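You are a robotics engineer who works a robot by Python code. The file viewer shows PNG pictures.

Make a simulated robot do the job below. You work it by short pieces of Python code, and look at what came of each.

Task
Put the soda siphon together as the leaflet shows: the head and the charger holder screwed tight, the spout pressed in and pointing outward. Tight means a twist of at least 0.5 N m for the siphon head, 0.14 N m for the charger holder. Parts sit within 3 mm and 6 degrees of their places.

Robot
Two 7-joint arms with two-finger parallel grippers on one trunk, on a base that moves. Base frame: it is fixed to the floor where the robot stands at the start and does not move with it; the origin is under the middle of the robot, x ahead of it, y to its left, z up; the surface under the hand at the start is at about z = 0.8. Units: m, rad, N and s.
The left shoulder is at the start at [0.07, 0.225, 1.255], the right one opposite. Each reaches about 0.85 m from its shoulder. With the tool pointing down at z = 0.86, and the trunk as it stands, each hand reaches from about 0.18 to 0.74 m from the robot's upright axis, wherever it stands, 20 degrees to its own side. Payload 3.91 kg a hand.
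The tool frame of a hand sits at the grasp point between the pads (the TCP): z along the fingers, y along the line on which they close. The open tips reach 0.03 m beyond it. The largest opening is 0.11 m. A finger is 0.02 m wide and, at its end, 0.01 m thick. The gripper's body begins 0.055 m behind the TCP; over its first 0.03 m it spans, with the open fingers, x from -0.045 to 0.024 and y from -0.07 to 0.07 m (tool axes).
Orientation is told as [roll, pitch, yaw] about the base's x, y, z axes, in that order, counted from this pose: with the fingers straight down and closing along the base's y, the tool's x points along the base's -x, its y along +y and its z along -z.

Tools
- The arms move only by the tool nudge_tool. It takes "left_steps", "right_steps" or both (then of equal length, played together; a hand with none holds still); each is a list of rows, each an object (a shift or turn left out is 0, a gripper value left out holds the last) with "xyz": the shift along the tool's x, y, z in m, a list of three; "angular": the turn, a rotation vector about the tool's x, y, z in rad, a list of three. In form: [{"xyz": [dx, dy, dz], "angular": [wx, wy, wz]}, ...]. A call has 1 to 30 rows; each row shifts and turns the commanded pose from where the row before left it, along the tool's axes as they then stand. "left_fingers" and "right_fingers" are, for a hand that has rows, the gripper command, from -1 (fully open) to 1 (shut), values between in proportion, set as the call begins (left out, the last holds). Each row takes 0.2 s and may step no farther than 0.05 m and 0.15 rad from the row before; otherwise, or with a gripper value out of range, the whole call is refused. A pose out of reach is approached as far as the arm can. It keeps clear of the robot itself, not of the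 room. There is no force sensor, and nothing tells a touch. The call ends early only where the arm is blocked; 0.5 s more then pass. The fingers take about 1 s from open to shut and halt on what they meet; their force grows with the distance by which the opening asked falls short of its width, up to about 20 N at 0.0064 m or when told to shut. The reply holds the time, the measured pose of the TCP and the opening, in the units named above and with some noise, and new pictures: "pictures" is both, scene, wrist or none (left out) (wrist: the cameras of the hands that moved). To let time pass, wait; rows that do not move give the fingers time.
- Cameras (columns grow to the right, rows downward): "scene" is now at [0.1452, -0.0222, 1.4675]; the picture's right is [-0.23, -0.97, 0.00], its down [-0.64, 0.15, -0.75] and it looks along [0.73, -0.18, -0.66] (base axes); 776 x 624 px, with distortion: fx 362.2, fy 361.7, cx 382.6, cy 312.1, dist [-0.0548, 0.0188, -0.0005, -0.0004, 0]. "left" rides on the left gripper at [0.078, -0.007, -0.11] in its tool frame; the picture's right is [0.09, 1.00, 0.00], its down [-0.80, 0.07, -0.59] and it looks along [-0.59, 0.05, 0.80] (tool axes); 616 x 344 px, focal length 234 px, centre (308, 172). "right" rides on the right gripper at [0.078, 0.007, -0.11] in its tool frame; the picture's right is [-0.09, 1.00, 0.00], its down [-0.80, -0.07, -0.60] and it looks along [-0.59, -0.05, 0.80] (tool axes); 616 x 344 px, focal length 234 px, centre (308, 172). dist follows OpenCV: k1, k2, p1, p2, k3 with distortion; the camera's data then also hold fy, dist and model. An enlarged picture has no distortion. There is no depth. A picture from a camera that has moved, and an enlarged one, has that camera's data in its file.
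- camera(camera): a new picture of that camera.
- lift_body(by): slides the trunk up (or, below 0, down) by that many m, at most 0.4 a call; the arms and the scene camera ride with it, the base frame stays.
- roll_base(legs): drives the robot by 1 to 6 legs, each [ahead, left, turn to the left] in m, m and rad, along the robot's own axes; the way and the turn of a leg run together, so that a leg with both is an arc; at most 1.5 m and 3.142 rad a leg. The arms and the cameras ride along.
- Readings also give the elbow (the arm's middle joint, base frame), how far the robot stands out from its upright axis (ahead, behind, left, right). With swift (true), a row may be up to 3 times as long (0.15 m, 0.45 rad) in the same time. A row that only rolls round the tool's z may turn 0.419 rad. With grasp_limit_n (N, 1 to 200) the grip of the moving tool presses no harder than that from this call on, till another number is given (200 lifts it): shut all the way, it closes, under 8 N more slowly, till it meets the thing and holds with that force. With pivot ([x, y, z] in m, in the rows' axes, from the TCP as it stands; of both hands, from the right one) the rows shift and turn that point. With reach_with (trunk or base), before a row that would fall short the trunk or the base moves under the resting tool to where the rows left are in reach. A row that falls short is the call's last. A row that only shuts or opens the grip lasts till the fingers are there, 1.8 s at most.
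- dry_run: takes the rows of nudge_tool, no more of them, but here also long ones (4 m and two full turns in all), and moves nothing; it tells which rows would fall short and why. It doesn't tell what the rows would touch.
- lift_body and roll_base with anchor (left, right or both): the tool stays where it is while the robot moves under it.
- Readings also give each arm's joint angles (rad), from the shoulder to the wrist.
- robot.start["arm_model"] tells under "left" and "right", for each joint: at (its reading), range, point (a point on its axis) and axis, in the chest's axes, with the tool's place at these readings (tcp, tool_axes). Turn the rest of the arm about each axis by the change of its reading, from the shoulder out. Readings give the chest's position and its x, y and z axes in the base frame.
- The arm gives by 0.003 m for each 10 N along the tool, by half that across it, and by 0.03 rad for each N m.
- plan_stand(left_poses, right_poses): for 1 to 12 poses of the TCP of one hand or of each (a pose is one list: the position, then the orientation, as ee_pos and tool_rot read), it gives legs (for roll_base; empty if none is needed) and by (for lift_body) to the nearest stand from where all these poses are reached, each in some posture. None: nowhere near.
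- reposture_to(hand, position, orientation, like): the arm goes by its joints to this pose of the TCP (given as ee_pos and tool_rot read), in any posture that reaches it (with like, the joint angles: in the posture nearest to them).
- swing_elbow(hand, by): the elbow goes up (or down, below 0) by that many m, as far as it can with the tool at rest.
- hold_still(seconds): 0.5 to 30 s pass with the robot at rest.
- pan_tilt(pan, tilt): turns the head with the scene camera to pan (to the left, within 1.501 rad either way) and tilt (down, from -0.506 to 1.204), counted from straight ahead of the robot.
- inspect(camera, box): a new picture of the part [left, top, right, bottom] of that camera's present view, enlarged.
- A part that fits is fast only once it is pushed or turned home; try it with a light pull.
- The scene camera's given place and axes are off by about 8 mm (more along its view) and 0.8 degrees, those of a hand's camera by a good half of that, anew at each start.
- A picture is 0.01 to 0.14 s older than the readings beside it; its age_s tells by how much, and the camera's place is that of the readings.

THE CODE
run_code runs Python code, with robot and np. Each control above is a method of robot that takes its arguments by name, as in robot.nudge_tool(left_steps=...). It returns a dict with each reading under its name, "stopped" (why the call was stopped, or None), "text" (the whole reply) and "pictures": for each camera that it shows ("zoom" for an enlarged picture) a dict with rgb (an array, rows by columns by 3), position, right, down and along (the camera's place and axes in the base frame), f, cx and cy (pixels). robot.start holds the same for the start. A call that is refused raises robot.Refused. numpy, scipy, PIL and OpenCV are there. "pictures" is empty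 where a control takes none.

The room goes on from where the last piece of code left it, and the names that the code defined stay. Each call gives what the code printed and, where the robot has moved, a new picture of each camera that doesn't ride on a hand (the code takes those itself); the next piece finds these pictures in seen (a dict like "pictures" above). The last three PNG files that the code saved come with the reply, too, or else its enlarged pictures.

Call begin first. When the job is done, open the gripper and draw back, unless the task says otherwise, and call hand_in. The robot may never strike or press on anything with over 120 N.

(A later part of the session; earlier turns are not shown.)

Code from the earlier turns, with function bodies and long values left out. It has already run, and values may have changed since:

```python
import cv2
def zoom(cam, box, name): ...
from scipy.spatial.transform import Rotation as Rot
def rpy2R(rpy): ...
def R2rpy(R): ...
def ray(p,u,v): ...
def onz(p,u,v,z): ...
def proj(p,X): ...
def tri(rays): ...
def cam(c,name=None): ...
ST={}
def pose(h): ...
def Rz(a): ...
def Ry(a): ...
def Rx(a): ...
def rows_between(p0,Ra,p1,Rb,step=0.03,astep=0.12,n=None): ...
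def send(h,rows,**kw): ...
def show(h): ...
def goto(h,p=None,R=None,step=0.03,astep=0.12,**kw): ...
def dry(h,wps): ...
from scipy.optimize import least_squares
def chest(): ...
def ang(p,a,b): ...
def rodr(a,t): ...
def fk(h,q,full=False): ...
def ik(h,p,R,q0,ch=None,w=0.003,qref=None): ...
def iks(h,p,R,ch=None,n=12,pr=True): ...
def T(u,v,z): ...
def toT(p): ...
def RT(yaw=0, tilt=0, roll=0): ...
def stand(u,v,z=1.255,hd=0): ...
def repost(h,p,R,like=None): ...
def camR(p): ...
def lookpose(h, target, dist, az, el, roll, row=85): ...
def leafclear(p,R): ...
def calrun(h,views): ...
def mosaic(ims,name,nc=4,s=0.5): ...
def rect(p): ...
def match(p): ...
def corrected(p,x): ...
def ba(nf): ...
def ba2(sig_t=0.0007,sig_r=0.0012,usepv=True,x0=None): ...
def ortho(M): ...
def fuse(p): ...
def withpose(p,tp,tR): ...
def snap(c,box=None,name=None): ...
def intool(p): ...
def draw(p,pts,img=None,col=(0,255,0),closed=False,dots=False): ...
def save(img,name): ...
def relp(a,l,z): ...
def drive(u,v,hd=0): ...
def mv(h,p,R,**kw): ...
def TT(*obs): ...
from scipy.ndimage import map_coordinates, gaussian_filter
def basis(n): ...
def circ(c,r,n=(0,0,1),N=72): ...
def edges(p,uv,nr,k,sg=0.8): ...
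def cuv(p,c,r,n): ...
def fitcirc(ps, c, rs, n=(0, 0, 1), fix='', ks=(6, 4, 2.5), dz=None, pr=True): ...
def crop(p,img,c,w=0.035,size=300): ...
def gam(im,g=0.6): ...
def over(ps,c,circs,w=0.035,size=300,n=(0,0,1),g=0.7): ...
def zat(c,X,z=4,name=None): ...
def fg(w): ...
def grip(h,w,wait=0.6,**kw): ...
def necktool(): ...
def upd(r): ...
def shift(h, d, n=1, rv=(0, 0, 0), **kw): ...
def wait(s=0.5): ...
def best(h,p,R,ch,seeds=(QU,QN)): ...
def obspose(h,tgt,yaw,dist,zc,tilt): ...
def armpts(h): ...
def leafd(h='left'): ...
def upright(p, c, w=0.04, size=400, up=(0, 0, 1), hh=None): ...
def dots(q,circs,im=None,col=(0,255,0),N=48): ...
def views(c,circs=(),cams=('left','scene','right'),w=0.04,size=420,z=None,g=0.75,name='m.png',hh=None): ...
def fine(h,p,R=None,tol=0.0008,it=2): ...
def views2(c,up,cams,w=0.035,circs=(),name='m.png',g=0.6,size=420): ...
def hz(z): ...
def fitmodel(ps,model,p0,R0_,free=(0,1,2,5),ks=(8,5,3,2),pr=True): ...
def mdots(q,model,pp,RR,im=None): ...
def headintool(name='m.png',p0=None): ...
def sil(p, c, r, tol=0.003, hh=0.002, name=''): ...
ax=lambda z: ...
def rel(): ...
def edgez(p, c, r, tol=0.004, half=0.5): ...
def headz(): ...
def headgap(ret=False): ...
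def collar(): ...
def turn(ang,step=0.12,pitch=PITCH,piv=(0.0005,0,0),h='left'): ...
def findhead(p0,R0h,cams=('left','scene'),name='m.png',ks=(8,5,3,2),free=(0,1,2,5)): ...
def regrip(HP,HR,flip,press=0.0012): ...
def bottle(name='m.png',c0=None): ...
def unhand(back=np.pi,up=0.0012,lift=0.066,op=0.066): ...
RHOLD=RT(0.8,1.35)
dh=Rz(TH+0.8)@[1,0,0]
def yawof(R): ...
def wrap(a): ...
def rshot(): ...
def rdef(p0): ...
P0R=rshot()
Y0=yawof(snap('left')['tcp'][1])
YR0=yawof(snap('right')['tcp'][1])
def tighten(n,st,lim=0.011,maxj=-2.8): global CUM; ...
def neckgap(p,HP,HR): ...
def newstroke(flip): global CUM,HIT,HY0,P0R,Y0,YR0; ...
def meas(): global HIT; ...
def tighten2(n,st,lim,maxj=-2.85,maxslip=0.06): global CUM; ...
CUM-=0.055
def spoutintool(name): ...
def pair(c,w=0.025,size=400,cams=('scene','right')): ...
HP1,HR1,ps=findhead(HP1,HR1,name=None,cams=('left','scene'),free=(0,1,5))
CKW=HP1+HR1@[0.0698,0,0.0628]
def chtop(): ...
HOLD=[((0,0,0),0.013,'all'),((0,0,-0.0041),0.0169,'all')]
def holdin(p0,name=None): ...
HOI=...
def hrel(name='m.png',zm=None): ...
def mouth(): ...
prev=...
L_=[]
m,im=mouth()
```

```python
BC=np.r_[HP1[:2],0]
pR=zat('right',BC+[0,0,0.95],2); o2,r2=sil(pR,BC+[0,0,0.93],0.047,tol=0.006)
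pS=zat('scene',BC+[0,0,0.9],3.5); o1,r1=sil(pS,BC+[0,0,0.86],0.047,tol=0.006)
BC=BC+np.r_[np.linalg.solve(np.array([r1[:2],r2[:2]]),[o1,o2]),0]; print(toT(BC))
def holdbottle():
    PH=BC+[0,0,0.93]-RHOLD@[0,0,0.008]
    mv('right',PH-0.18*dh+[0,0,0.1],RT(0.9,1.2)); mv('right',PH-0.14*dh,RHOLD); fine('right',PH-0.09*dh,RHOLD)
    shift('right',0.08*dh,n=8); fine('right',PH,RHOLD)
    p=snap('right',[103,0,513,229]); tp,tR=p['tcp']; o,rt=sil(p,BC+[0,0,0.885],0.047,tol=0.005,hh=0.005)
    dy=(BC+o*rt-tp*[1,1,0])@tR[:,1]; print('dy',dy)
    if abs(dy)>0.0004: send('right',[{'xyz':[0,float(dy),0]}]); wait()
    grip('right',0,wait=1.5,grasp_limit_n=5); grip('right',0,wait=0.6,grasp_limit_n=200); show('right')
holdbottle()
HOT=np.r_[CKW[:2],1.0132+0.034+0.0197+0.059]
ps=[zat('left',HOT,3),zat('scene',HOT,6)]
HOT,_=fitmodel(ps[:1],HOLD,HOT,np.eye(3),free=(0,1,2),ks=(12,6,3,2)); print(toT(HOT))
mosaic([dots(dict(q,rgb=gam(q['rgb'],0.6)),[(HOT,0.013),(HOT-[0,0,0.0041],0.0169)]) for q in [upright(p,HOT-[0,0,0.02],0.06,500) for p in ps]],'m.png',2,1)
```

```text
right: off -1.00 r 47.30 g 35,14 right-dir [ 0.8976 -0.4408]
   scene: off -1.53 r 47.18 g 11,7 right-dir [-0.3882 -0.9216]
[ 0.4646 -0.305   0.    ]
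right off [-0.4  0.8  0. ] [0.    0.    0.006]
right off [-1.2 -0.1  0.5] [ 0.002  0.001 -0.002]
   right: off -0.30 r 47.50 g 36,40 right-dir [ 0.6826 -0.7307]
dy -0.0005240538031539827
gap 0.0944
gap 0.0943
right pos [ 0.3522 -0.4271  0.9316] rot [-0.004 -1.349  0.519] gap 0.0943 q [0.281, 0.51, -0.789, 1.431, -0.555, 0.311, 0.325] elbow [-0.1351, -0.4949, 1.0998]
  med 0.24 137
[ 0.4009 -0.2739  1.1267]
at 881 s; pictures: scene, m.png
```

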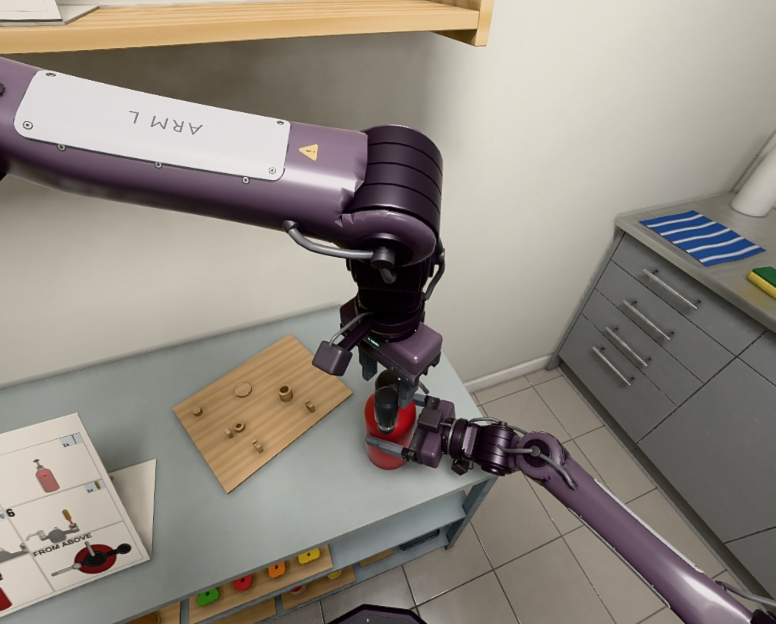

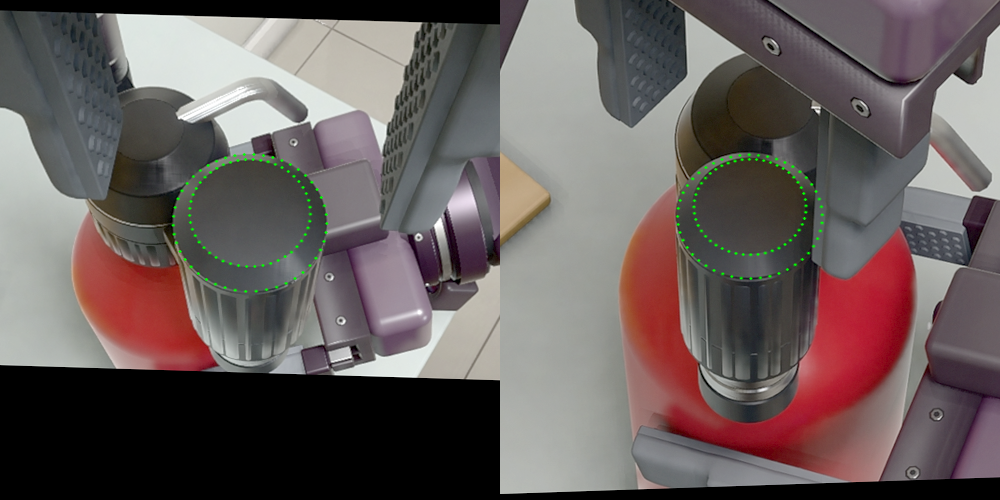

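```python
PHI=np.arange(-0.8,0.8,0.004)
def ribs():
    p=snap('left',[231,80,385,166]); q=intool(p); g=gaussian_filter(np.sqrt(cv2.cvtColor(p['rgb'],cv2.COLOR_RGB2GRAY).astype(float)+6)*16,0.8); I=[]
    for z in np.linspace(0.012,0.036,13):
        uv=proj(q,HOI+np.c_[0.0171*np.cos(PHI),0.0171*np.sin(PHI),np.full(len(PHI),z)]); I.append(map_coordinates(g,[uv[:,1],uv[:,0]],order=1,mode='nearest'))
    I=np.mean(I,0); e=np.abs(np.gradient(I)); from scipy.ndimage import gaussian_filter1d as g1
    e=e/(g1(e,25)+0.03); return p,I,e-e.mean()
def regriph():
    global HOI,Y0,CUM,P0R,E0,SLIP,STR,YR0
    P0R=rshot(); R=RT(float(np.arctan2(*toT(-pose('left')[1][:,0])[1::-1])))
    fine('left',HOT+[0,0,0.036],R,it=1); fine('left',HOT+[0,0,-0.002],R)
    for k in range(2):
        d=holdin([0,0,-0.002])
        assert np.linalg.norm(d[:2])<0.004
        if np.linalg.norm(d[:2])>0.0005: send('left',[{'xyz':[float(d[0]*0.7),float(d[1]*0.7),0]}]); wait()
    grip('left',0,wait=1.0,grasp_limit_n=5); grip('left',0,wait=0.5,grasp_limit_n=200)
    HOI=holdin([0,0,d[2]]); shift('left',[0,0,-0.0004]); wait()
    p,I,E0=ribs(); Y0=yawof(p['tcp'][1]); CUM=0; SLIP=0; STR=[I]
def meash(pr=True):
    global E0,SLIP
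    p,I,e=ribs(); STR.append(I); ks=np.arange(-30,8); cc=[np.dot(E0[40:-40],np.roll(e,-k)[40:-40])/np.linalg.norm(E0[40:-40])/np.linalg.norm(e[40:-40]) for k in ks]
    k=ks[np.argmax(cc)]; SLIP+=k*0.004; E0=e
    lag=wrap(yawof(p['tcp'][1])-(Y0-CUM)); rd=-rdef(P0R)
    if pr: print(f'cum {CUM:.2f} lag {lag:.4f} R {rd:.4f} slip {SLIP:.3f} cc {max(cc):.2f} z {p["tcp"][0][2]:.4f}',ST['left_finger_gap'],ST['right_finger_gap'])
    return lag,rd
def strip(name='m.png'):
    A=np.array(STR); A=(A-A.min(1)[:,None])/(np.ptp(A,axis=1)[:,None]+1e-6)*255; save(cv2.resize(A.astype(np.uint8),None,fx=2,fy=8,interpolation=cv2.INTER_NEAREST),name)
def screwh(n,st,slipmax=0.05):
    global CUM
    for i in range(n):
        if ST['left_joint angles'][6]-st<-2.55: print('stroke end'); break
        turn(st,step=0.05,pitch=0.002,piv=(float(HOI[0]),0,0)); CUM+=st; wait()
        lag,rd=meash()
        if abs(SLIP)>slipmax or abs(rd)>0.016: break
    strip()
regriph(); screwh(52,0.1)
```

```text
left off [ 0.3 -0.2 -0.4] [-0.001 -0.005  0.001]
left off [-1.7  0.2  0.6] [ 0.004  0.004 -0.001]
holder top in tool [-0.0003  0.0013 -0.0002]
holder top in tool [-0.0012  0.0005  0.0001]
gap 0.0338
gap 0.0333
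holder top in tool [ 0.0001 -0.0001  0.0005]
cum 0.10 lag -0.0010 R -0.0014 slip 0.000 cc 0.95 z 1.1257 0.0333 0.0943
cum 0.20 lag 0.0030 R -0.0016 slip 0.000 cc 0.95 z 1.1257 0.0333 0.0943
cum 0.30 lag -0.0019 R -0.0023 slip 0.000 cc 0.94 z 1.1258 0.0333 0.0943
cum 0.40 lag 0.0021 R -0.0023 slip 0.000 cc 0.96 z 1.1255 0.0333 0.0943
cum 0.50 lag 0.0013 R -0.0020 slip 0.000 cc 0.95 z 1.1253 0.0333 0.0943
cum 0.60 lag 0.0022 R -0.0020 slip 0.000 cc 0.97 z 1.1258 0.0333 0.0943
cum 0.70 lag -0.0015 R -0.0022 slip 0.000 cc 0.98 z 1.1253 0.0333 0.0943
cum 0.80 lag 0.0013 R -0.0028 slip 0.000 cc 0.98 z 1.1257 0.0333 0.0943
cum 0.90 lag 0.0049 R -0.0031 slip 0.000 cc 0.98 z 1.1254 0.0333 0.0943
cum 1.00 lag 0.0001 R -0.0033 slip 0.000 cc 0.96 z 1.1256 0.0333 0.0943
cum 1.10 lag 0.0036 R -0.0037 slip 0.000 cc 0.96 z 1.1253 0.0333 0.0943
cum 1.20 lag -0.0024 R -0.0037 slip 0.000 cc 0.96 z 1.1252 0.0333 0.0943
cum 1.30 lag 0.0005 R -0.0033 slip 0.000 cc 0.97 z 1.1246 0.0333 0.0943
cum 1.40 lag 0.0023 R -0.0027 slip 0.000 cc 0.94 z 1.1254 0.0333 0.0943
cum 1.50 lag 0.0075 R -0.0027 slip 0.000 cc 0.95 z 1.1245 0.0333 0.0943
cum 1.60 lag 0.0022 R -0.0031 slip 0.000 cc 0.92 z 1.1250 0.0332 0.0943
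cum 1.70 lag 0.0055 R -0.0033 slip 0.000 cc 0.93 z 1.1254 0.0332 0.0943
cum 1.80 lag 0.0002 R -0.0036 slip 0.000 cc 0.97 z 1.1256 0.0332 0.0943
cum 1.90 lag 0.0039 R -0.0031 slip 0.000 cc 0.94 z 1.1257 0.0332 0.0943
cum 2.00 lag 0.0056 R -0.0018 slip 0.000 cc 0.92 z 1.1242 0.0332 0.0943
cum 2.10 lag 0.0034 R -0.0011 slip 0.000 cc 0.95 z 1.1246 0.0332 0.0943
cum 2.20 lag 0.0053 R 0.0001 slip 0.000 cc 0.94 z 1.1239 0.0332 0.0943
cum 2.30 lag 0.0006 R -0.0023 slip 0.000 cc 0.92 z 1.1250 0.0332 0.0943
cum 2.40 lag 0.0009 R -0.0011 slip 0.000 cc 0.88 z 1.1249 0.0332 0.0943
cum 2.50 lag 0.0051 R -0.0002 slip 0.000 cc 0.92 z 1.1246 0.0332 0.0943
cum 2.60 lag 0.0003 R 0.0006 slip 0.000 cc 0.77 z 1.1246 0.0332 0.0943
cum 2.70 lag 0.0037 R 0.0006 slip 0.000 cc 0.73 z 1.1247 0.0332 0.0943
cum 2.80 lag 0.0067 R 0.0005 slip 0.000 cc 0.69 z 1.1250 0.0332 0.0943
cum 2.90 lag 0.0036 R 0.0003 slip 0.000 cc 0.72 z 1.1249 0.0332 0.0943
cum 3.00 lag 0.0058 R -0.0019 slip 0.000 cc 0.76 z 1.1243 0.0332 0.0943
cum 3.10 lag 0.0076 R -0.0020 slip 0.000 cc 0.76 z 1.1239 0.0332 0.0943
cum 3.20 lag 0.0055 R -0.0010 slip 0.000 cc 0.81 z 1.1247 0.0332 0.0943
cum 3.30 lag 0.0062 R -0.0017 slip 0.000 cc 0.86 z 1.1250 0.0332 0.0943
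cum 3.40 lag 0.0048 R -0.0011 slip 0.000 cc 0.79 z 1.1247 0.0332 0.0943
cum 3.50 lag 0.0094 R -0.0021 slip 0.000 cc 0.78 z 1.1248 0.0332 0.0943
cum 3.60 lag 0.0072 R -0.0015 slip 0.000 cc 0.80 z 1.1248 0.0332 0.0943
cum 3.70 lag 0.0014 R 0.0001 slip 0.004 cc 0.83 z 1.1246 0.0332 0.0943
cum 3.80 lag 0.0047 R 0.0003 slip 0.004 cc 0.76 z 1.1246 0.0332 0.0943
cum 3.90 lag 0.0079 R 0.0002 slip 0.004 cc 0.84 z 1.1241 0.0332 0.0943
cum 4.00 lag 0.0065 R 0.0009 slip 0.004 cc 0.83 z 1.1242 0.0332 0.0943
cum 4.10 lag 0.0064 R 0.0005 slip 0.004 cc 0.87 z 1.1242 0.0332 0.0943
cum 4.20 lag 0.0096 R -0.0005 slip 0.004 cc 0.88 z 1.1246 0.0332 0.0943
cum 4.30 lag 0.0035 R -0.0002 slip 0.008 cc 0.88 z 1.1245 0.0332 0.0943
cum 4.40 lag 0.0087 R 0.0002 slip 0.008 cc 0.88 z 1.1247 0.0332 0.0943
cum 4.50 lag 0.0088 R 0.0002 slip 0.008 cc 0.86 z 1.1241 0.0332 0.0943
cum 4.60 lag 0.0101 R 0.0002 slip 0.008 cc 0.84 z 1.1248 0.0332 0.0943
cum 4.70 lag 0.0066 R 0.0003 slip 0.008 cc 0.81 z 1.1236 0.0332 0.0943
cum 4.80 lag 0.0087 R -0.0017 slip 0.008 cc 0.88 z 1.1238 0.033 0.0943
cum 4.90 lag 0.0016 R -0.0010 slip 0.012 cc 0.77 z 1.1248 0.033 0.0943
cum 5.00 lag 0.0073 R -0.0021 slip 0.012 cc 0.81 z 1.1246 0.033 0.0943
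cum 5.10 lag 0.0101 R -0.0019 slip 0.012 cc 0.64 z 1.1237 0.033 0.0943
cum 5.20 lag 0.0061 R -0.0024 slip 0.012 cc 0.84 z 1.1242 0.033 0.0943
at 956 s; pictures: scene, m.png
```

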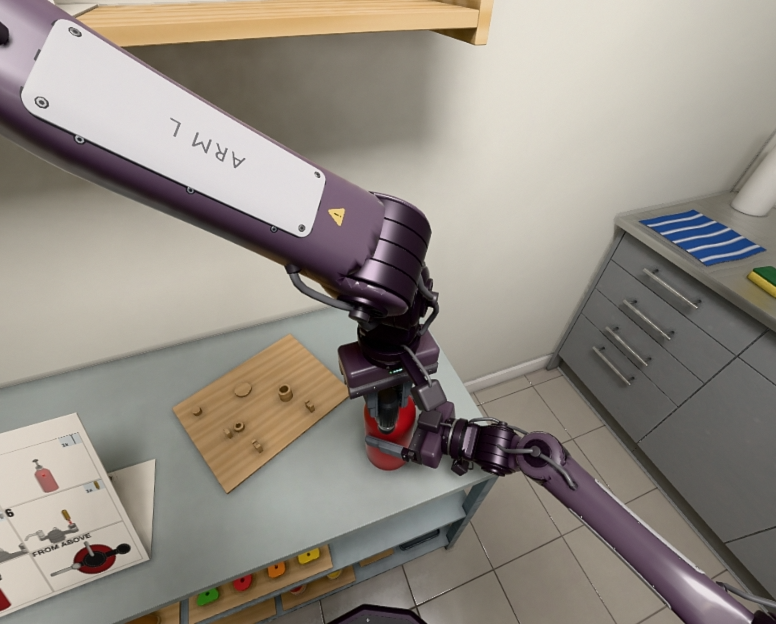

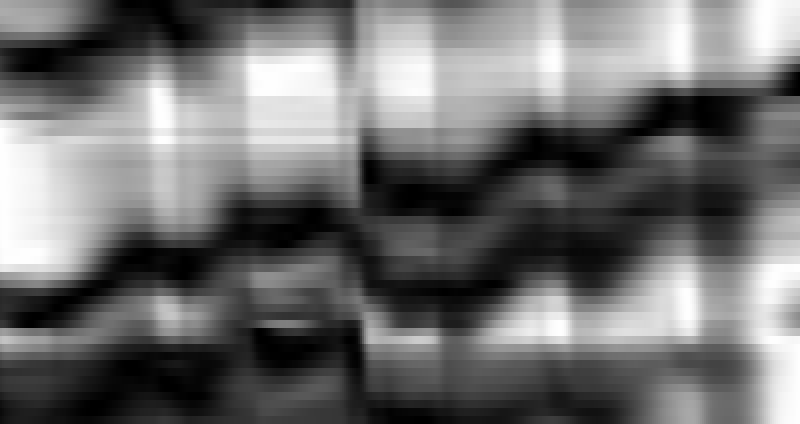

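```python
def lview():
    return [snap('left',b) for b in([0,0,205,115],[411,0,616,115],[0,110,205,225],[411,110,616,225])]
def springback(V0,V1,dbg=None):
    obs=[]; ims=[]
    for p0,p1 in zip(V0,V1):
        g0=cv2.cvtColor(p0['rgb'],cv2.COLOR_RGB2GRAY); g1=cv2.cvtColor(p1['rgb'],cv2.COLOR_RGB2GRAY)
        m=cv2.erode((cv2.GaussianBlur(g0,(0,0),2)>75).astype(np.uint8),np.ones((41,41),np.uint8))
        f=cv2.goodFeaturesToTrack(cv2.GaussianBlur(g0,(0,0),1.5),40,0.06,15,mask=m,blockSize=9); im=p0['rgb'].copy()
        if f is not None:
            f1,st,er=cv2.calcOpticalFlowPyrLK(g0,g1,f,None,winSize=(31,31),maxLevel=2)
            for a_,b_,s_ in zip(f[:,0],f1[:,0],st[:,0]):
                o,d=ray(p0,*a_)
                if not s_ or d[2]>-0.35: continue
                X=onz(p0,*a_,0.805); t=toT(X)
                if not(0.32<t[0]<0.91 and -0.53<t[1]<0.72): X=onz(p0,*a_,0.0)
                obs.append((p0,X,b_)); cv2.circle(im,tuple(int(x) for x in a_),3,(0,255,0),-1)
        ims.append(im)
    tp=V0[0]['tcp'][0]
    def f(x):
        Rm=Rot.from_rotvec(x[3:]).as_matrix(); return np.concatenate([proj(p,Rm.T@(X-tp-x[:3])+tp)-b for p,X,b in obs])
    s=least_squares(f,np.zeros(6),loss='cauchy',f_scale=0.3,x_scale=0.001)
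    print('n',len(obs),'shift mm',np.round(toT(s.x[:3])*1000,2),'turn',np.round(toT(s.x[3:]),4),'med',round(float(np.median(np.abs(s.fun))),2),'-> twist N m',round(-s.x[5]/0.03,3))
    if dbg: mosaic(ims,dbg,2,0.8)
    return s.x
V0=lview(); r0=-rdef(P0R); grip('left',0.052,wait=1.0); V1=lview(); springback(V0,V1,'m.png'); print(r0,-rdef(P0R))
```

```text
gap 0.0521
n 21 shift mm [-0.5  -0.01  0.15] turn [ 0.0016 -0.0005  0.0008] med 0.3 -> twist N m -0.027
-0.002360481794688951 -0.0025999332377133477
at 959 s; pictures: scene, m.png
```

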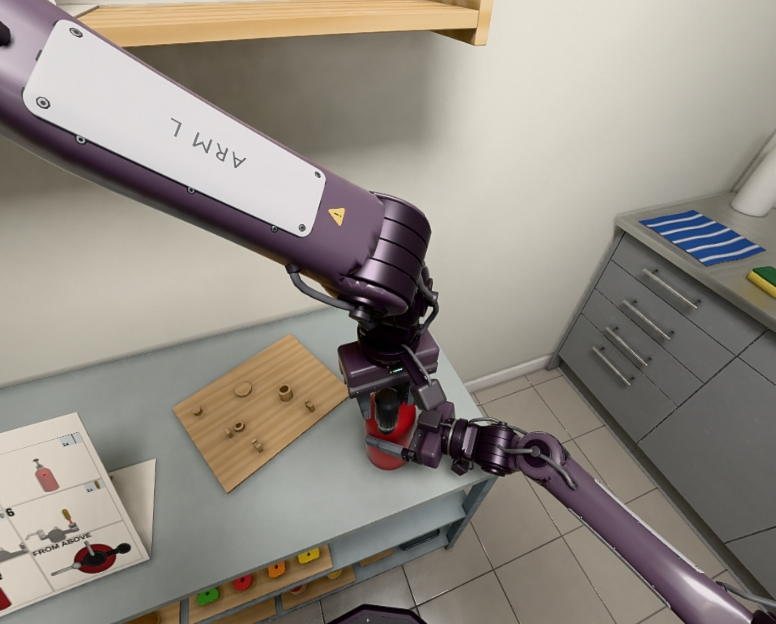

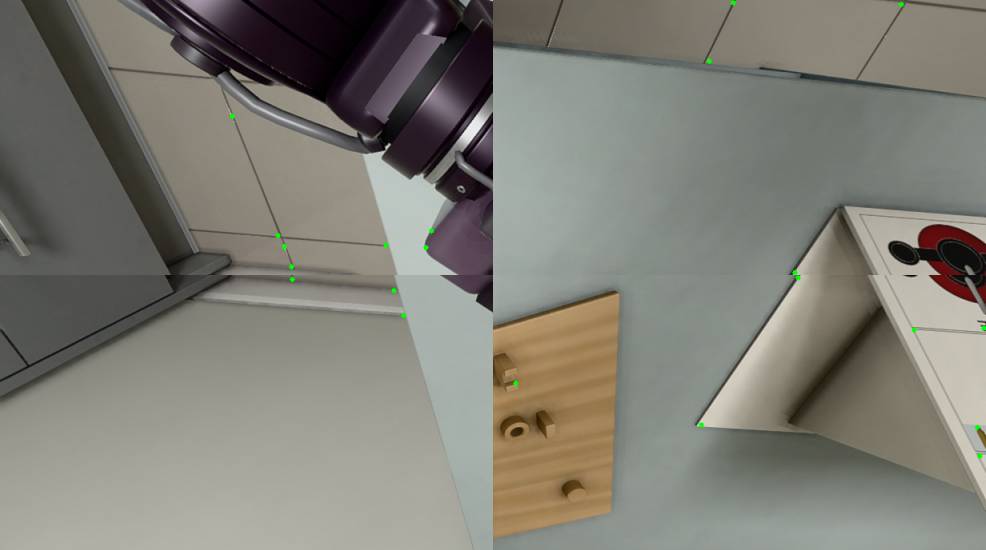

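```python
def rewind(a):
    global HOT
    shift('left',[0,0,0.045],n=4); turn(-a,step=0.3,pitch=0,piv=(0,0,0)); wait()
    HOT,_=fitmodel([zat('left',HOT,3)],HOLD,HOT,np.eye(3),free=(0,1,2),ks=(12,6,3,2)); print('holder top',toT(HOT),ST['left_joint angles'][6])
rewind(5.2)
regriph(); screwh(52,0.1)
```

```text
med 0.24 136
holder top [ 0.3986 -0.2737  1.1244] 2.529
left off [ 0.8 -0.6 -0.2] [-0.005  0.001 -0.004]
left off [-0.9  1.2  0.4] [-0.004  0.002 -0.003]
holder top in tool [-0.0017  0.0006 -0.001 ]
holder top in tool [-0.0013 -0.0002 -0.0005]
gap 0.0337
gap 0.0333
holder top in tool [-0.0005 -0.0001 -0.0006]
cum 0.10 lag 0.0026 R 0.0002 slip 0.000 cc 0.93 z 1.1223 0.0333 0.094
cum 0.20 lag 0.0075 R 0.0003 slip 0.000 cc 0.93 z 1.1225 0.0332 0.094
cum 0.30 lag 0.0033 R 0.0006 slip 0.000 cc 0.94 z 1.1219 0.0332 0.094
cum 0.40 lag 0.0059 R 0.0007 slip 0.000 cc 0.94 z 1.1224 0.0332 0.094
cum 0.50 lag 0.0054 R 0.0009 slip 0.000 cc 0.94 z 1.1228 0.0332 0.094
cum 0.60 lag 0.0050 R 0.0010 slip 0.000 cc 0.95 z 1.1224 0.0332 0.094
cum 0.70 lag 0.0067 R 0.0010 slip 0.000 cc 0.98 z 1.1226 0.0332 0.094
cum 0.80 lag 0.0027 R 0.0009 slip 0.000 cc 0.98 z 1.1229 0.0332 0.094
cum 0.90 lag 0.0063 R 0.0010 slip 0.000 cc 0.92 z 1.1220 0.0332 0.094
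cum 1.00 lag 0.0017 R 0.0014 slip 0.000 cc 0.97 z 1.1228 0.0332 0.094
cum 1.10 lag 0.0039 R 0.0010 slip 0.000 cc 0.94 z 1.1223 0.0332 0.094
cum 1.20 lag 0.0076 R 0.0012 slip 0.000 cc 0.96 z 1.1224 0.0332 0.094
cum 1.30 lag 0.0013 R 0.0014 slip 0.000 cc 0.97 z 1.1220 0.0332 0.094
cum 1.40 lag 0.0068 R 0.0014 slip 0.000 cc 0.96 z 1.1219 0.0332 0.094
cum 1.50 lag 0.0022 R 0.0010 slip 0.000 cc 0.94 z 1.1225 0.0333 0.094
cum 1.60 lag 0.0091 R 0.0006 slip 0.000 cc 0.94 z 1.1223 0.0333 0.094
cum 1.70 lag 0.0041 R -0.0002 slip 0.000 cc 0.91 z 1.1220 0.0332 0.094
cum 1.80 lag 0.0070 R 0.0001 slip 0.000 cc 0.85 z 1.1224 0.0333 0.094
cum 1.90 lag 0.0085 R 0.0006 slip 0.000 cc 0.91 z 1.1221 0.0332 0.094
cum 2.00 lag 0.0064 R 0.0006 slip 0.000 cc 0.88 z 1.1218 0.0332 0.094
cum 2.10 lag 0.0099 R 0.0006 slip 0.000 cc 0.88 z 1.1220 0.0332 0.094
cum 2.20 lag 0.0057 R 0.0007 slip 0.000 cc 0.82 z 1.1216 0.0332 0.094
cum 2.30 lag 0.0096 R 0.0007 slip 0.000 cc 0.88 z 1.1220 0.0332 0.094
cum 2.40 lag 0.0042 R 0.0008 slip 0.000 cc 0.87 z 1.1218 0.0332 0.094
cum 2.50 lag 0.0090 R 0.0008 slip 0.000 cc 0.81 z 1.1220 0.0332 0.094
cum 2.60 lag 0.0111 R 0.0010 slip 0.000 cc 0.81 z 1.1221 0.0332 0.094
cum 2.70 lag 0.0066 R 0.0011 slip 0.000 cc 0.70 z 1.1222 0.0332 0.094
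cum 2.80 lag 0.0089 R 0.0011 slip 0.000 cc 0.83 z 1.1219 0.0332 0.094
cum 2.90 lag 0.0030 R 0.0008 slip 0.000 cc 0.73 z 1.1219 0.0332 0.094
cum 3.00 lag 0.0041 R 0.0010 slip 0.000 cc 0.85 z 1.1220 0.0332 0.094
cum 3.10 lag 0.0053 R 0.0013 slip 0.000 cc 0.86 z 1.1220 0.0332 0.094
cum 3.20 lag 0.0089 R 0.0013 slip 0.000 cc 0.84 z 1.1217 0.0332 0.094
cum 3.30 lag 0.0106 R 0.0014 slip 0.000 cc 0.93 z 1.1217 0.0332 0.094
cum 3.40 lag 0.0110 R 0.0013 slip 0.000 cc 0.92 z 1.1218 0.0332 0.094
cum 3.50 lag 0.0077 R 0.0012 slip 0.000 cc 0.80 z 1.1220 0.0332 0.094
cum 3.60 lag 0.0108 R 0.0012 slip 0.000 cc 0.87 z 1.1222 0.0332 0.094
cum 3.70 lag 0.0096 R 0.0013 slip 0.000 cc 0.92 z 1.1216 0.0332 0.094
cum 3.80 lag 0.0099 R 0.0017 slip 0.000 cc 0.93 z 1.1225 0.0332 0.094
cum 3.90 lag 0.0133 R 0.0023 slip 0.000 cc 0.90 z 1.1221 0.0332 0.094
cum 4.00 lag 0.0093 R 0.0016 slip 0.000 cc 0.89 z 1.1213 0.0332 0.094
cum 4.10 lag 0.0075 R 0.0017 slip 0.000 cc 0.90 z 1.1216 0.0332 0.094
cum 4.20 lag 0.0130 R 0.0016 slip 0.000 cc 0.92 z 1.1218 0.0332 0.094
cum 4.30 lag 0.0111 R 0.0008 slip 0.000 cc 0.75 z 1.1215 0.0332 0.094
cum 4.40 lag 0.0076 R 0.0012 slip 0.000 cc 0.87 z 1.1213 0.0332 0.094
cum 4.50 lag 0.0117 R 0.0013 slip 0.000 cc 0.82 z 1.1218 0.0332 0.094
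cum 4.60 lag 0.0101 R 0.0011 slip 0.000 cc 0.84 z 1.1216 0.0332 0.094
cum 4.70 lag 0.0088 R 0.0024 slip 0.000 cc 0.92 z 1.1217 0.0332 0.094
cum 4.80 lag 0.0149 R 0.0017 slip 0.000 cc 0.89 z 1.1212 0.0332 0.094
cum 4.90 lag 0.0142 R 0.0018 slip 0.000 cc 0.90 z 1.1217 0.0332 0.094
cum 5.00 lag 0.0106 R 0.0018 slip 0.000 cc 0.86 z 1.1206 0.0332 0.094
cum 5.10 lag 0.0143 R 0.0016 slip 0.000 cc 0.83 z 1.1211 0.0332 0.094
cum 5.20 lag 0.0108 R 0.0018 slip 0.000 cc 0.83 z 1.1214 0.0332 0.094
at 1037 s; pictures: scene, m.png
```

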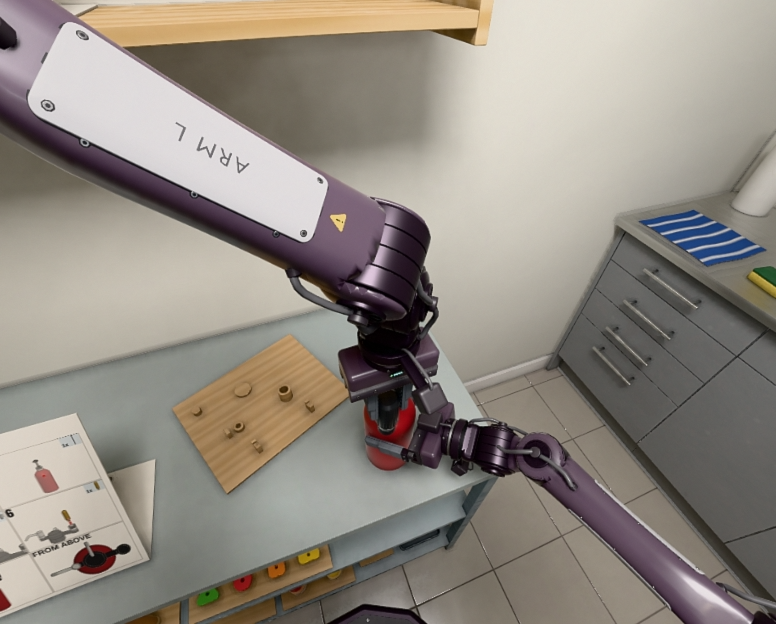

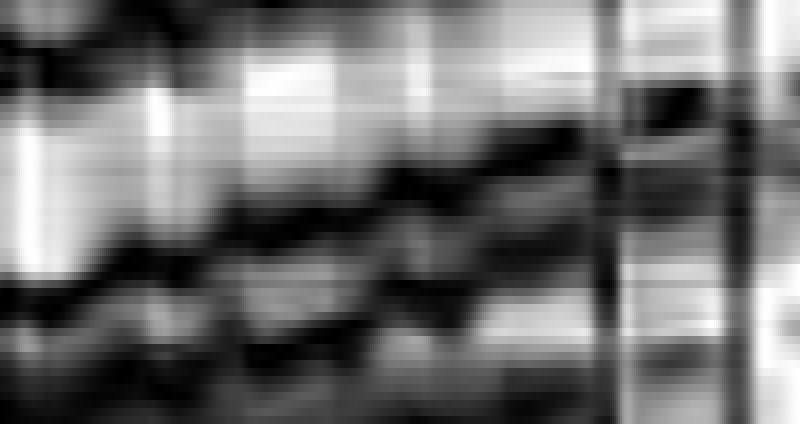

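```python
V0=lview(); r0=-rdef(P0R); grip('left',0.052,wait=1.0); V1=lview(); springback(V0,V1); print(r0,-rdef(P0R))
rewind(5.2)
regriph(); screwh(52,0.1)
```

```text
gap 0.0522
n 18 shift mm [-0.86 -0.3   1.64] turn [0.0011 0.0006 0.0003] med 0.1 -> twist N m -0.009
0.0018406922172022888 0.0007736088235241745
  med 0.26 134
holder top [ 0.3997 -0.2759  1.1234] 2.555
left off [-0.8  1.  -1.4] [ 0.     0.001 -0.002]
left off [-0.1  0.2 -0.3] [-0.005 -0.     0.005]
holder top in tool [ 0.0008  0.0005 -0.0008]
holder top in tool [ 0.0003  0.0002 -0.0013]
gap 0.0341
gap 0.0334
holder top in tool [-0.0002 -0.0001 -0.0014]
cum 0.10 lag 0.0023 R 0.0004 slip 0.000 cc 0.96 z 1.1203 0.0334 0.0939
cum 0.20 lag -0.0017 R 0.0005 slip 0.000 cc 0.95 z 1.1205 0.0334 0.0939
cum 0.30 lag -0.0003 R 0.0006 slip 0.000 cc 0.96 z 1.1206 0.0334 0.0939
cum 0.40 lag 0.0031 R 0.0002 slip 0.000 cc 0.97 z 1.1200 0.0334 0.0939
cum 0.50 lag -0.0013 R 0.0000 slip 0.000 cc 0.94 z 1.1202 0.0334 0.0939
cum 0.60 lag -0.0002 R 0.0002 slip 0.000 cc 0.98 z 1.1200 0.0334 0.0939
cum 0.70 lag 0.0036 R 0.0009 slip 0.000 cc 0.96 z 1.1203 0.0334 0.0939
cum 0.80 lag 0.0032 R 0.0012 slip 0.000 cc 0.96 z 1.1209 0.0334 0.0939
cum 0.90 lag -0.0020 R 0.0013 slip 0.000 cc 0.95 z 1.1209 0.0334 0.0939
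cum 1.00 lag 0.0006 R 0.0015 slip 0.000 cc 0.93 z 1.1204 0.0334 0.0939
cum 1.10 lag 0.0052 R 0.0010 slip 0.000 cc 0.94 z 1.1198 0.0334 0.0939
cum 1.20 lag 0.0004 R 0.0009 slip 0.000 cc 0.89 z 1.1205 0.0334 0.0939
cum 1.30 lag 0.0061 R 0.0010 slip 0.000 cc 0.94 z 1.1208 0.0334 0.0939
cum 1.40 lag -0.0013 R 0.0012 slip 0.000 cc 0.93 z 1.1205 0.0333 0.0939
cum 1.50 lag 0.0002 R 0.0008 slip 0.000 cc 0.93 z 1.1207 0.0333 0.0939
cum 1.60 lag 0.0026 R 0.0007 slip 0.000 cc 0.94 z 1.1201 0.0333 0.0939
cum 1.70 lag 0.0071 R 0.0010 slip 0.000 cc 0.97 z 1.1208 0.0333 0.0939
cum 1.80 lag 0.0039 R 0.0013 slip 0.000 cc 0.94 z 1.1208 0.0333 0.0939
cum 1.90 lag 0.0068 R 0.0012 slip 0.000 cc 0.92 z 1.1196 0.0333 0.0939
cum 2.00 lag 0.0004 R 0.0014 slip 0.000 cc 0.91 z 1.1204 0.0333 0.0939
cum 2.10 lag 0.0061 R 0.0009 slip 0.000 cc 0.95 z 1.1199 0.0333 0.0939
cum 2.20 lag 0.0019 R 0.0010 slip 0.000 cc 0.93 z 1.1191 0.0333 0.0939
cum 2.30 lag 0.0057 R 0.0018 slip 0.000 cc 0.94 z 1.1198 0.0333 0.0939
cum 2.40 lag 0.0006 R 0.0019 slip 0.000 cc 0.93 z 1.1195 0.0333 0.0939
cum 2.50 lag 0.0074 R 0.0021 slip 0.000 cc 0.92 z 1.1197 0.0333 0.0939
cum 2.60 lag 0.0066 R 0.0022 slip 0.000 cc 0.92 z 1.1195 0.0333 0.0939
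cum 2.70 lag 0.0075 R 0.0024 slip 0.000 cc 0.93 z 1.1195 0.0333 0.0939
cum 2.80 lag 0.0005 R 0.0026 slip 0.000 cc 0.88 z 1.1200 0.0333 0.0939
cum 2.90 lag 0.0011 R 0.0024 slip 0.000 cc 0.90 z 1.1201 0.0333 0.0939
cum 3.00 lag 0.0068 R 0.0022 slip 0.000 cc 0.87 z 1.1189 0.0333 0.0939
cum 3.10 lag 0.0071 R 0.0023 slip 0.000 cc 0.90 z 1.1194 0.0333 0.0939
cum 3.20 lag 0.0047 R 0.0024 slip 0.000 cc 0.90 z 1.1194 0.0333 0.0939
cum 3.30 lag 0.0049 R 0.0024 slip 0.000 cc 0.85 z 1.1198 0.0333 0.0939
cum 3.40 lag 0.0067 R 0.0025 slip -0.004 cc 0.89 z 1.1191 0.0333 0.0939
cum 3.50 lag 0.0080 R 0.0025 slip -0.004 cc 0.83 z 1.1196 0.0333 0.0939
cum 3.60 lag 0.0050 R 0.0024 slip -0.004 cc 0.90 z 1.1195 0.0333 0.0939
cum 3.70 lag 0.0086 R 0.0029 slip -0.004 cc 0.93 z 1.1196 0.0333 0.0939
cum 3.80 lag 0.0051 R 0.0030 slip -0.004 cc 0.94 z 1.1197 0.0333 0.0939
cum 3.90 lag 0.0100 R 0.0029 slip -0.004 cc 0.93 z 1.1195 0.0333 0.0939
cum 4.00 lag 0.0049 R 0.0027 slip -0.004 cc 0.95 z 1.1190 0.0333 0.0939
cum 4.10 lag 0.0070 R 0.0028 slip -0.004 cc 0.95 z 1.1191 0.0333 0.0939
cum 4.20 lag 0.0060 R 0.0029 slip -0.004 cc 0.95 z 1.1199 0.0333 0.0939
cum 4.30 lag 0.0089 R 0.0033 slip -0.004 cc 0.91 z 1.1190 0.0333 0.0939
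cum 4.40 lag 0.0086 R 0.0034 slip -0.004 cc 0.88 z 1.1198 0.0333 0.0939
cum 4.50 lag 0.0070 R 0.0033 slip -0.004 cc 0.93 z 1.1194 0.0333 0.0939
cum 4.60 lag 0.0111 R 0.0034 slip -0.004 cc 0.92 z 1.1190 0.0333 0.0939
cum 4.70 lag 0.0043 R 0.0029 slip -0.004 cc 0.89 z 1.1192 0.0333 0.0939
cum 4.80 lag 0.0065 R 0.0028 slip -0.004 cc 0.95 z 1.1191 0.0333 0.0939
cum 4.90 lag 0.0096 R 0.0024 slip -0.004 cc 0.86 z 1.1193 0.0333 0.0939
cum 5.00 lag 0.0088 R 0.0025 slip -0.004 cc 0.90 z 1.1192 0.0333 0.0939
cum 5.10 lag 0.0079 R 0.0020 slip -0.004 cc 0.93 z 1.1192 0.0333 0.0939
cum 5.20 lag 0.0113 R 0.0034 slip -0.004 cc 0.90 z 1.1183 0.0333 0.0939
at 1118 s; pictures: scene, m.png
```

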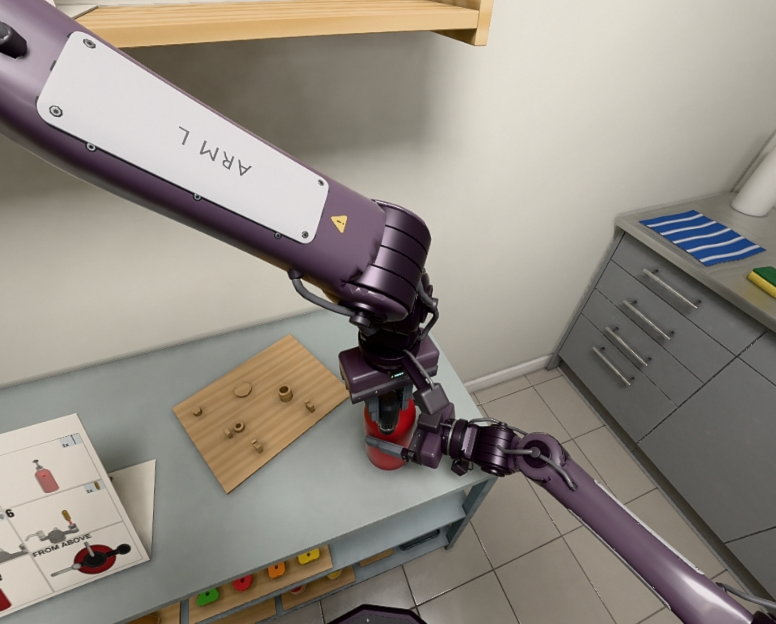

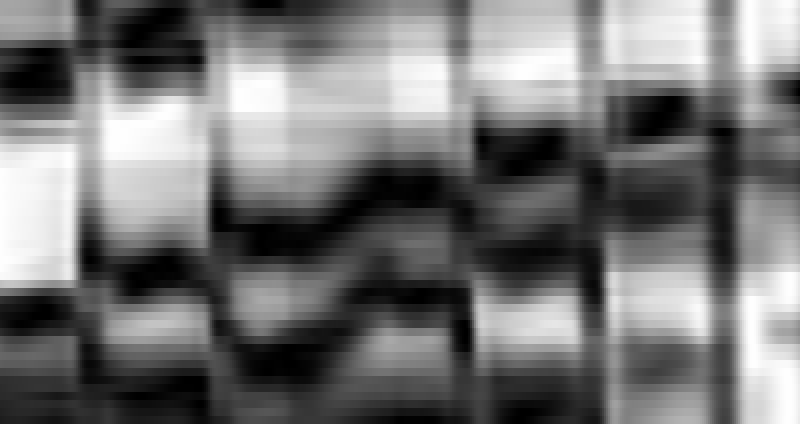

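```python
V0=lview(); r0=-rdef(P0R); grip('left',0.052,wait=1.0); V1=lview(); springback(V0,V1); print(r0,-rdef(P0R))
rewind(5.2)
p=zat('scene',HOT-[0,0,0.04],6); q=upright(p,HOT-[0,0,0.045],0.045,500); save(gam(q['rgb'],0.65),'a1.png')
regriph(); screwh(52,0.1)
```

```text
gap 0.0522
n 24 shift mm [-0.64  0.05  1.16] turn [ 0.001   0.0003 -0.0001] med 0.18 -> twist N m 0.004
0.003362206152371705 0.0022947185786330593
  med 0.24 137
holder top [ 0.3999 -0.2749  1.1214] 2.566
left off [-0.6 -1.1 -0.6] [-0.001  0.002 -0.002]
left off [ 0.2  0.1 -0.2] [-0.001  0.002 -0.003]
holder top in tool [-0.0005 -0.0007 -0.0003]
holder top in tool [-0.0005 -0.0009 -0.0002]
gap 0.034
gap 0.0335
holder top in tool [ 0.0006 -0.0001 -0.0007]
cum 0.10 lag 0.0049 R -0.0001 slip 0.000 cc 0.95 z 1.1198 0.0335 0.0939
cum 0.20 lag 0.0082 R -0.0011 slip 0.000 cc 0.93 z 1.1195 0.0335 0.0939
cum 0.30 lag 0.0052 R -0.0008 slip 0.004 cc 0.95 z 1.1190 0.0335 0.0939
cum 0.40 lag 0.0021 R -0.0010 slip 0.004 cc 0.89 z 1.1195 0.0335 0.0939
cum 0.50 lag 0.0054 R -0.0016 slip 0.004 cc 0.95 z 1.1190 0.0335 0.0939
cum 0.60 lag 0.0075 R -0.0011 slip 0.004 cc 0.95 z 1.1189 0.0335 0.0939
cum 0.70 lag 0.0053 R -0.0009 slip 0.004 cc 0.98 z 1.1194 0.0335 0.0939
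cum 0.80 lag 0.0109 R -0.0010 slip 0.004 cc 0.96 z 1.1193 0.0335 0.0939
cum 0.90 lag 0.0017 R -0.0010 slip 0.004 cc 0.94 z 1.1193 0.0335 0.0939
cum 1.00 lag 0.0053 R -0.0007 slip 0.004 cc 0.96 z 1.1191 0.0335 0.0939
cum 1.10 lag 0.0058 R -0.0000 slip 0.004 cc 0.94 z 1.1191 0.0335 0.0939
cum 1.20 lag 0.0100 R -0.0010 slip 0.004 cc 0.89 z 1.1193 0.0335 0.0939
cum 1.30 lag 0.0036 R -0.0011 slip 0.004 cc 0.96 z 1.1190 0.0335 0.0939
cum 1.40 lag 0.0048 R -0.0009 slip 0.004 cc 0.91 z 1.1191 0.0335 0.0939
cum 1.50 lag 0.0059 R -0.0007 slip 0.004 cc 0.89 z 1.1193 0.0335 0.0939
cum 1.60 lag 0.0100 R -0.0010 slip 0.004 cc 0.93 z 1.1186 0.0335 0.0939
cum 1.70 lag 0.0042 R -0.0010 slip 0.004 cc 0.94 z 1.1194 0.0335 0.0939
cum 1.80 lag 0.0084 R -0.0008 slip 0.004 cc 0.93 z 1.1197 0.0335 0.0939
cum 1.90 lag 0.0081 R -0.0007 slip 0.004 cc 0.92 z 1.1186 0.0335 0.0939
cum 2.00 lag 0.0126 R -0.0008 slip 0.004 cc 0.94 z 1.1191 0.0335 0.0939
cum 2.10 lag 0.0055 R -0.0006 slip 0.004 cc 0.94 z 1.1190 0.0335 0.0939
cum 2.20 lag 0.0101 R -0.0007 slip 0.004 cc 0.91 z 1.1189 0.0335 0.0939
cum 2.30 lag 0.0074 R -0.0007 slip 0.004 cc 0.89 z 1.1182 0.0335 0.0939
cum 2.40 lag 0.0082 R -0.0009 slip 0.004 cc 0.92 z 1.1178 0.0335 0.0941
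cum 2.50 lag 0.0110 R -0.0005 slip 0.004 cc 0.92 z 1.1194 0.0335 0.094
cum 2.60 lag 0.0064 R -0.0002 slip 0.004 cc 0.94 z 1.1185 0.0335 0.094
cum 2.70 lag 0.0091 R 0.0008 slip 0.004 cc 0.92 z 1.1182 0.0335 0.094
cum 2.80 lag 0.0108 R -0.0001 slip 0.004 cc 0.94 z 1.1185 0.0335 0.094
cum 2.90 lag 0.0119 R 0.0002 slip 0.004 cc 0.91 z 1.1189 0.0335 0.094
cum 3.00 lag 0.0105 R 0.0012 slip 0.004 cc 0.88 z 1.1188 0.0335 0.094
cum 3.10 lag 0.0100 R 0.0013 slip 0.004 cc 0.83 z 1.1190 0.0335 0.094
cum 3.20 lag 0.0086 R 0.0013 slip 0.004 cc 0.77 z 1.1193 0.0335 0.094
cum 3.30 lag 0.0124 R 0.0011 slip 0.000 cc 0.83 z 1.1187 0.0335 0.094
cum 3.40 lag 0.0079 R 0.0013 slip 0.000 cc 0.79 z 1.1187 0.0335 0.094
cum 3.50 lag 0.0126 R 0.0012 slip 0.000 cc 0.88 z 1.1189 0.0335 0.094
cum 3.60 lag 0.0113 R 0.0014 slip 0.000 cc 0.81 z 1.1181 0.0335 0.094
cum 3.70 lag 0.0153 R 0.0029 slip 0.000 cc 0.80 z 1.1182 0.0335 0.094
cum 3.80 lag 0.0162 R 0.0048 slip 0.000 cc 0.89 z 1.1185 0.0335 0.094
cum 3.90 lag 0.0173 R 0.0050 slip 0.000 cc 0.90 z 1.1188 0.0335 0.094
cum 4.00 lag 0.0169 R 0.0065 slip 0.000 cc 0.92 z 1.1178 0.0335 0.094
cum 4.10 lag 0.0135 R 0.0069 slip 0.000 cc 0.94 z 1.1182 0.0335 0.094
cum 4.20 lag 0.0181 R 0.0059 slip -0.084 cc 0.60 z 1.1184 0.0335 0.094
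at 1187 s; pictures: scene, a1.png, m.png
```

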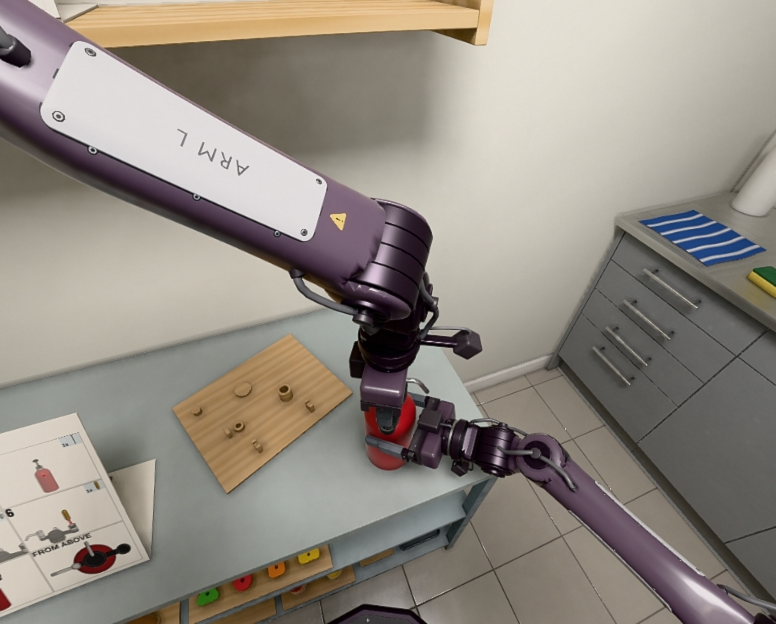

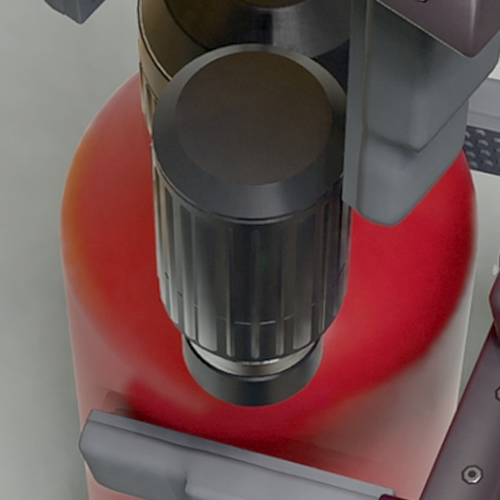

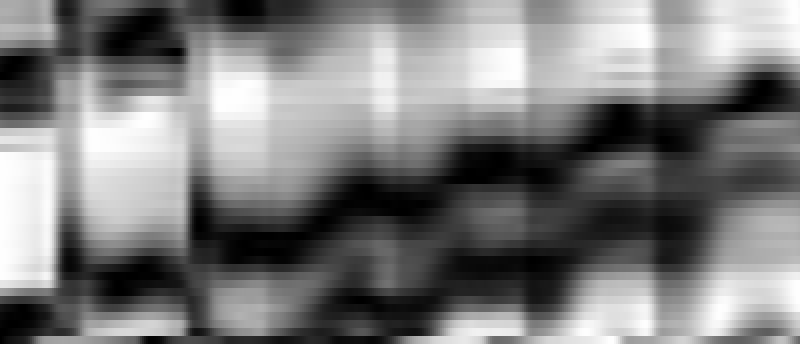

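```python
for i in range(10):
    turn(0.05,step=0.025,pitch=0,piv=(float(HOI[0]),0,0)); CUM+=0.05; wait(); meash()
strip()
```

```text
cum 4.25 lag 0.0182 R 0.0058 slip -0.132 cc 0.94 z 1.1187 0.0335 0.094
cum 4.30 lag 0.0229 R 0.0052 slip -0.180 cc 0.89 z 1.1189 0.0336 0.094
cum 4.35 lag 0.0139 R 0.0048 slip -0.240 cc 1.00 z 1.1192 0.0335 0.094
cum 4.40 lag 0.0179 R 0.0011 slip -0.296 cc 0.78 z 1.1189 0.0333 0.094
cum 4.45 lag 0.0192 R 0.0013 slip -0.344 cc 0.90 z 1.1195 0.033 0.094
cum 4.50 lag 0.0260 R 0.0061 slip -0.380 cc 0.90 z 1.1197 0.033 0.094
cum 4.55 lag 0.0273 R 0.0079 slip -0.432 cc 0.81 z 1.1194 0.0327 0.094
cum 4.60 lag 0.0261 R 0.0076 slip -0.484 cc 0.88 z 1.1195 0.0335 0.094
cum 4.65 lag 0.0231 R 0.0075 slip -0.540 cc 0.79 z 1.1205 0.0336 0.094
cum 4.70 lag 0.0237 R 0.0075 slip -0.584 cc 0.82 z 1.1196 0.0337 0.094
at 1199 s; pictures: scene, m.png
```

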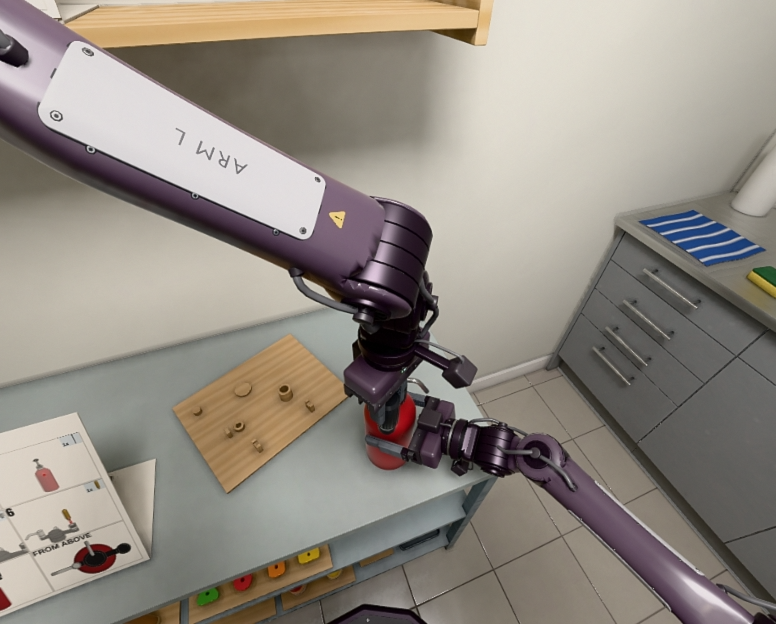

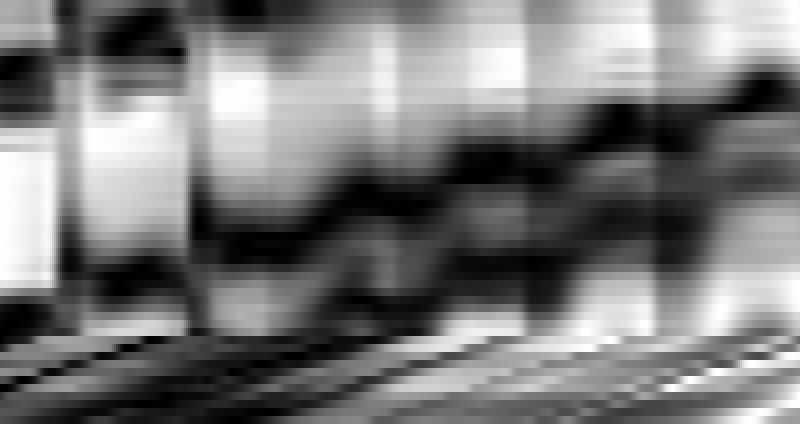

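```python
V0=lview(); r0=-rdef(P0R); y0=yawof(snap('left')['tcp'][1]); grip('left',0.052,wait=1.0); V1=lview(); springback(V0,V1,'m.png'); r1=-rdef(P0R)
print('right',r0,r1,'->',(r0-r1)/0.03,'N m; left by readings',wrap(y0-yawof(snap('left')['tcp'][1]))/0.03)
```

```text
gap 0.0518
n 42 shift mm [ 0.14  1.28 -2.  ] turn [ 0.0012  0.0004 -0.0173] med 1.59 -> twist N m 0.576
right 0.007515640272562241 0.0019687908874317372 -> 0.18489497950435013 N m; left by readings 0.564466288319565
at 1201 s; pictures: scene, m.png
```

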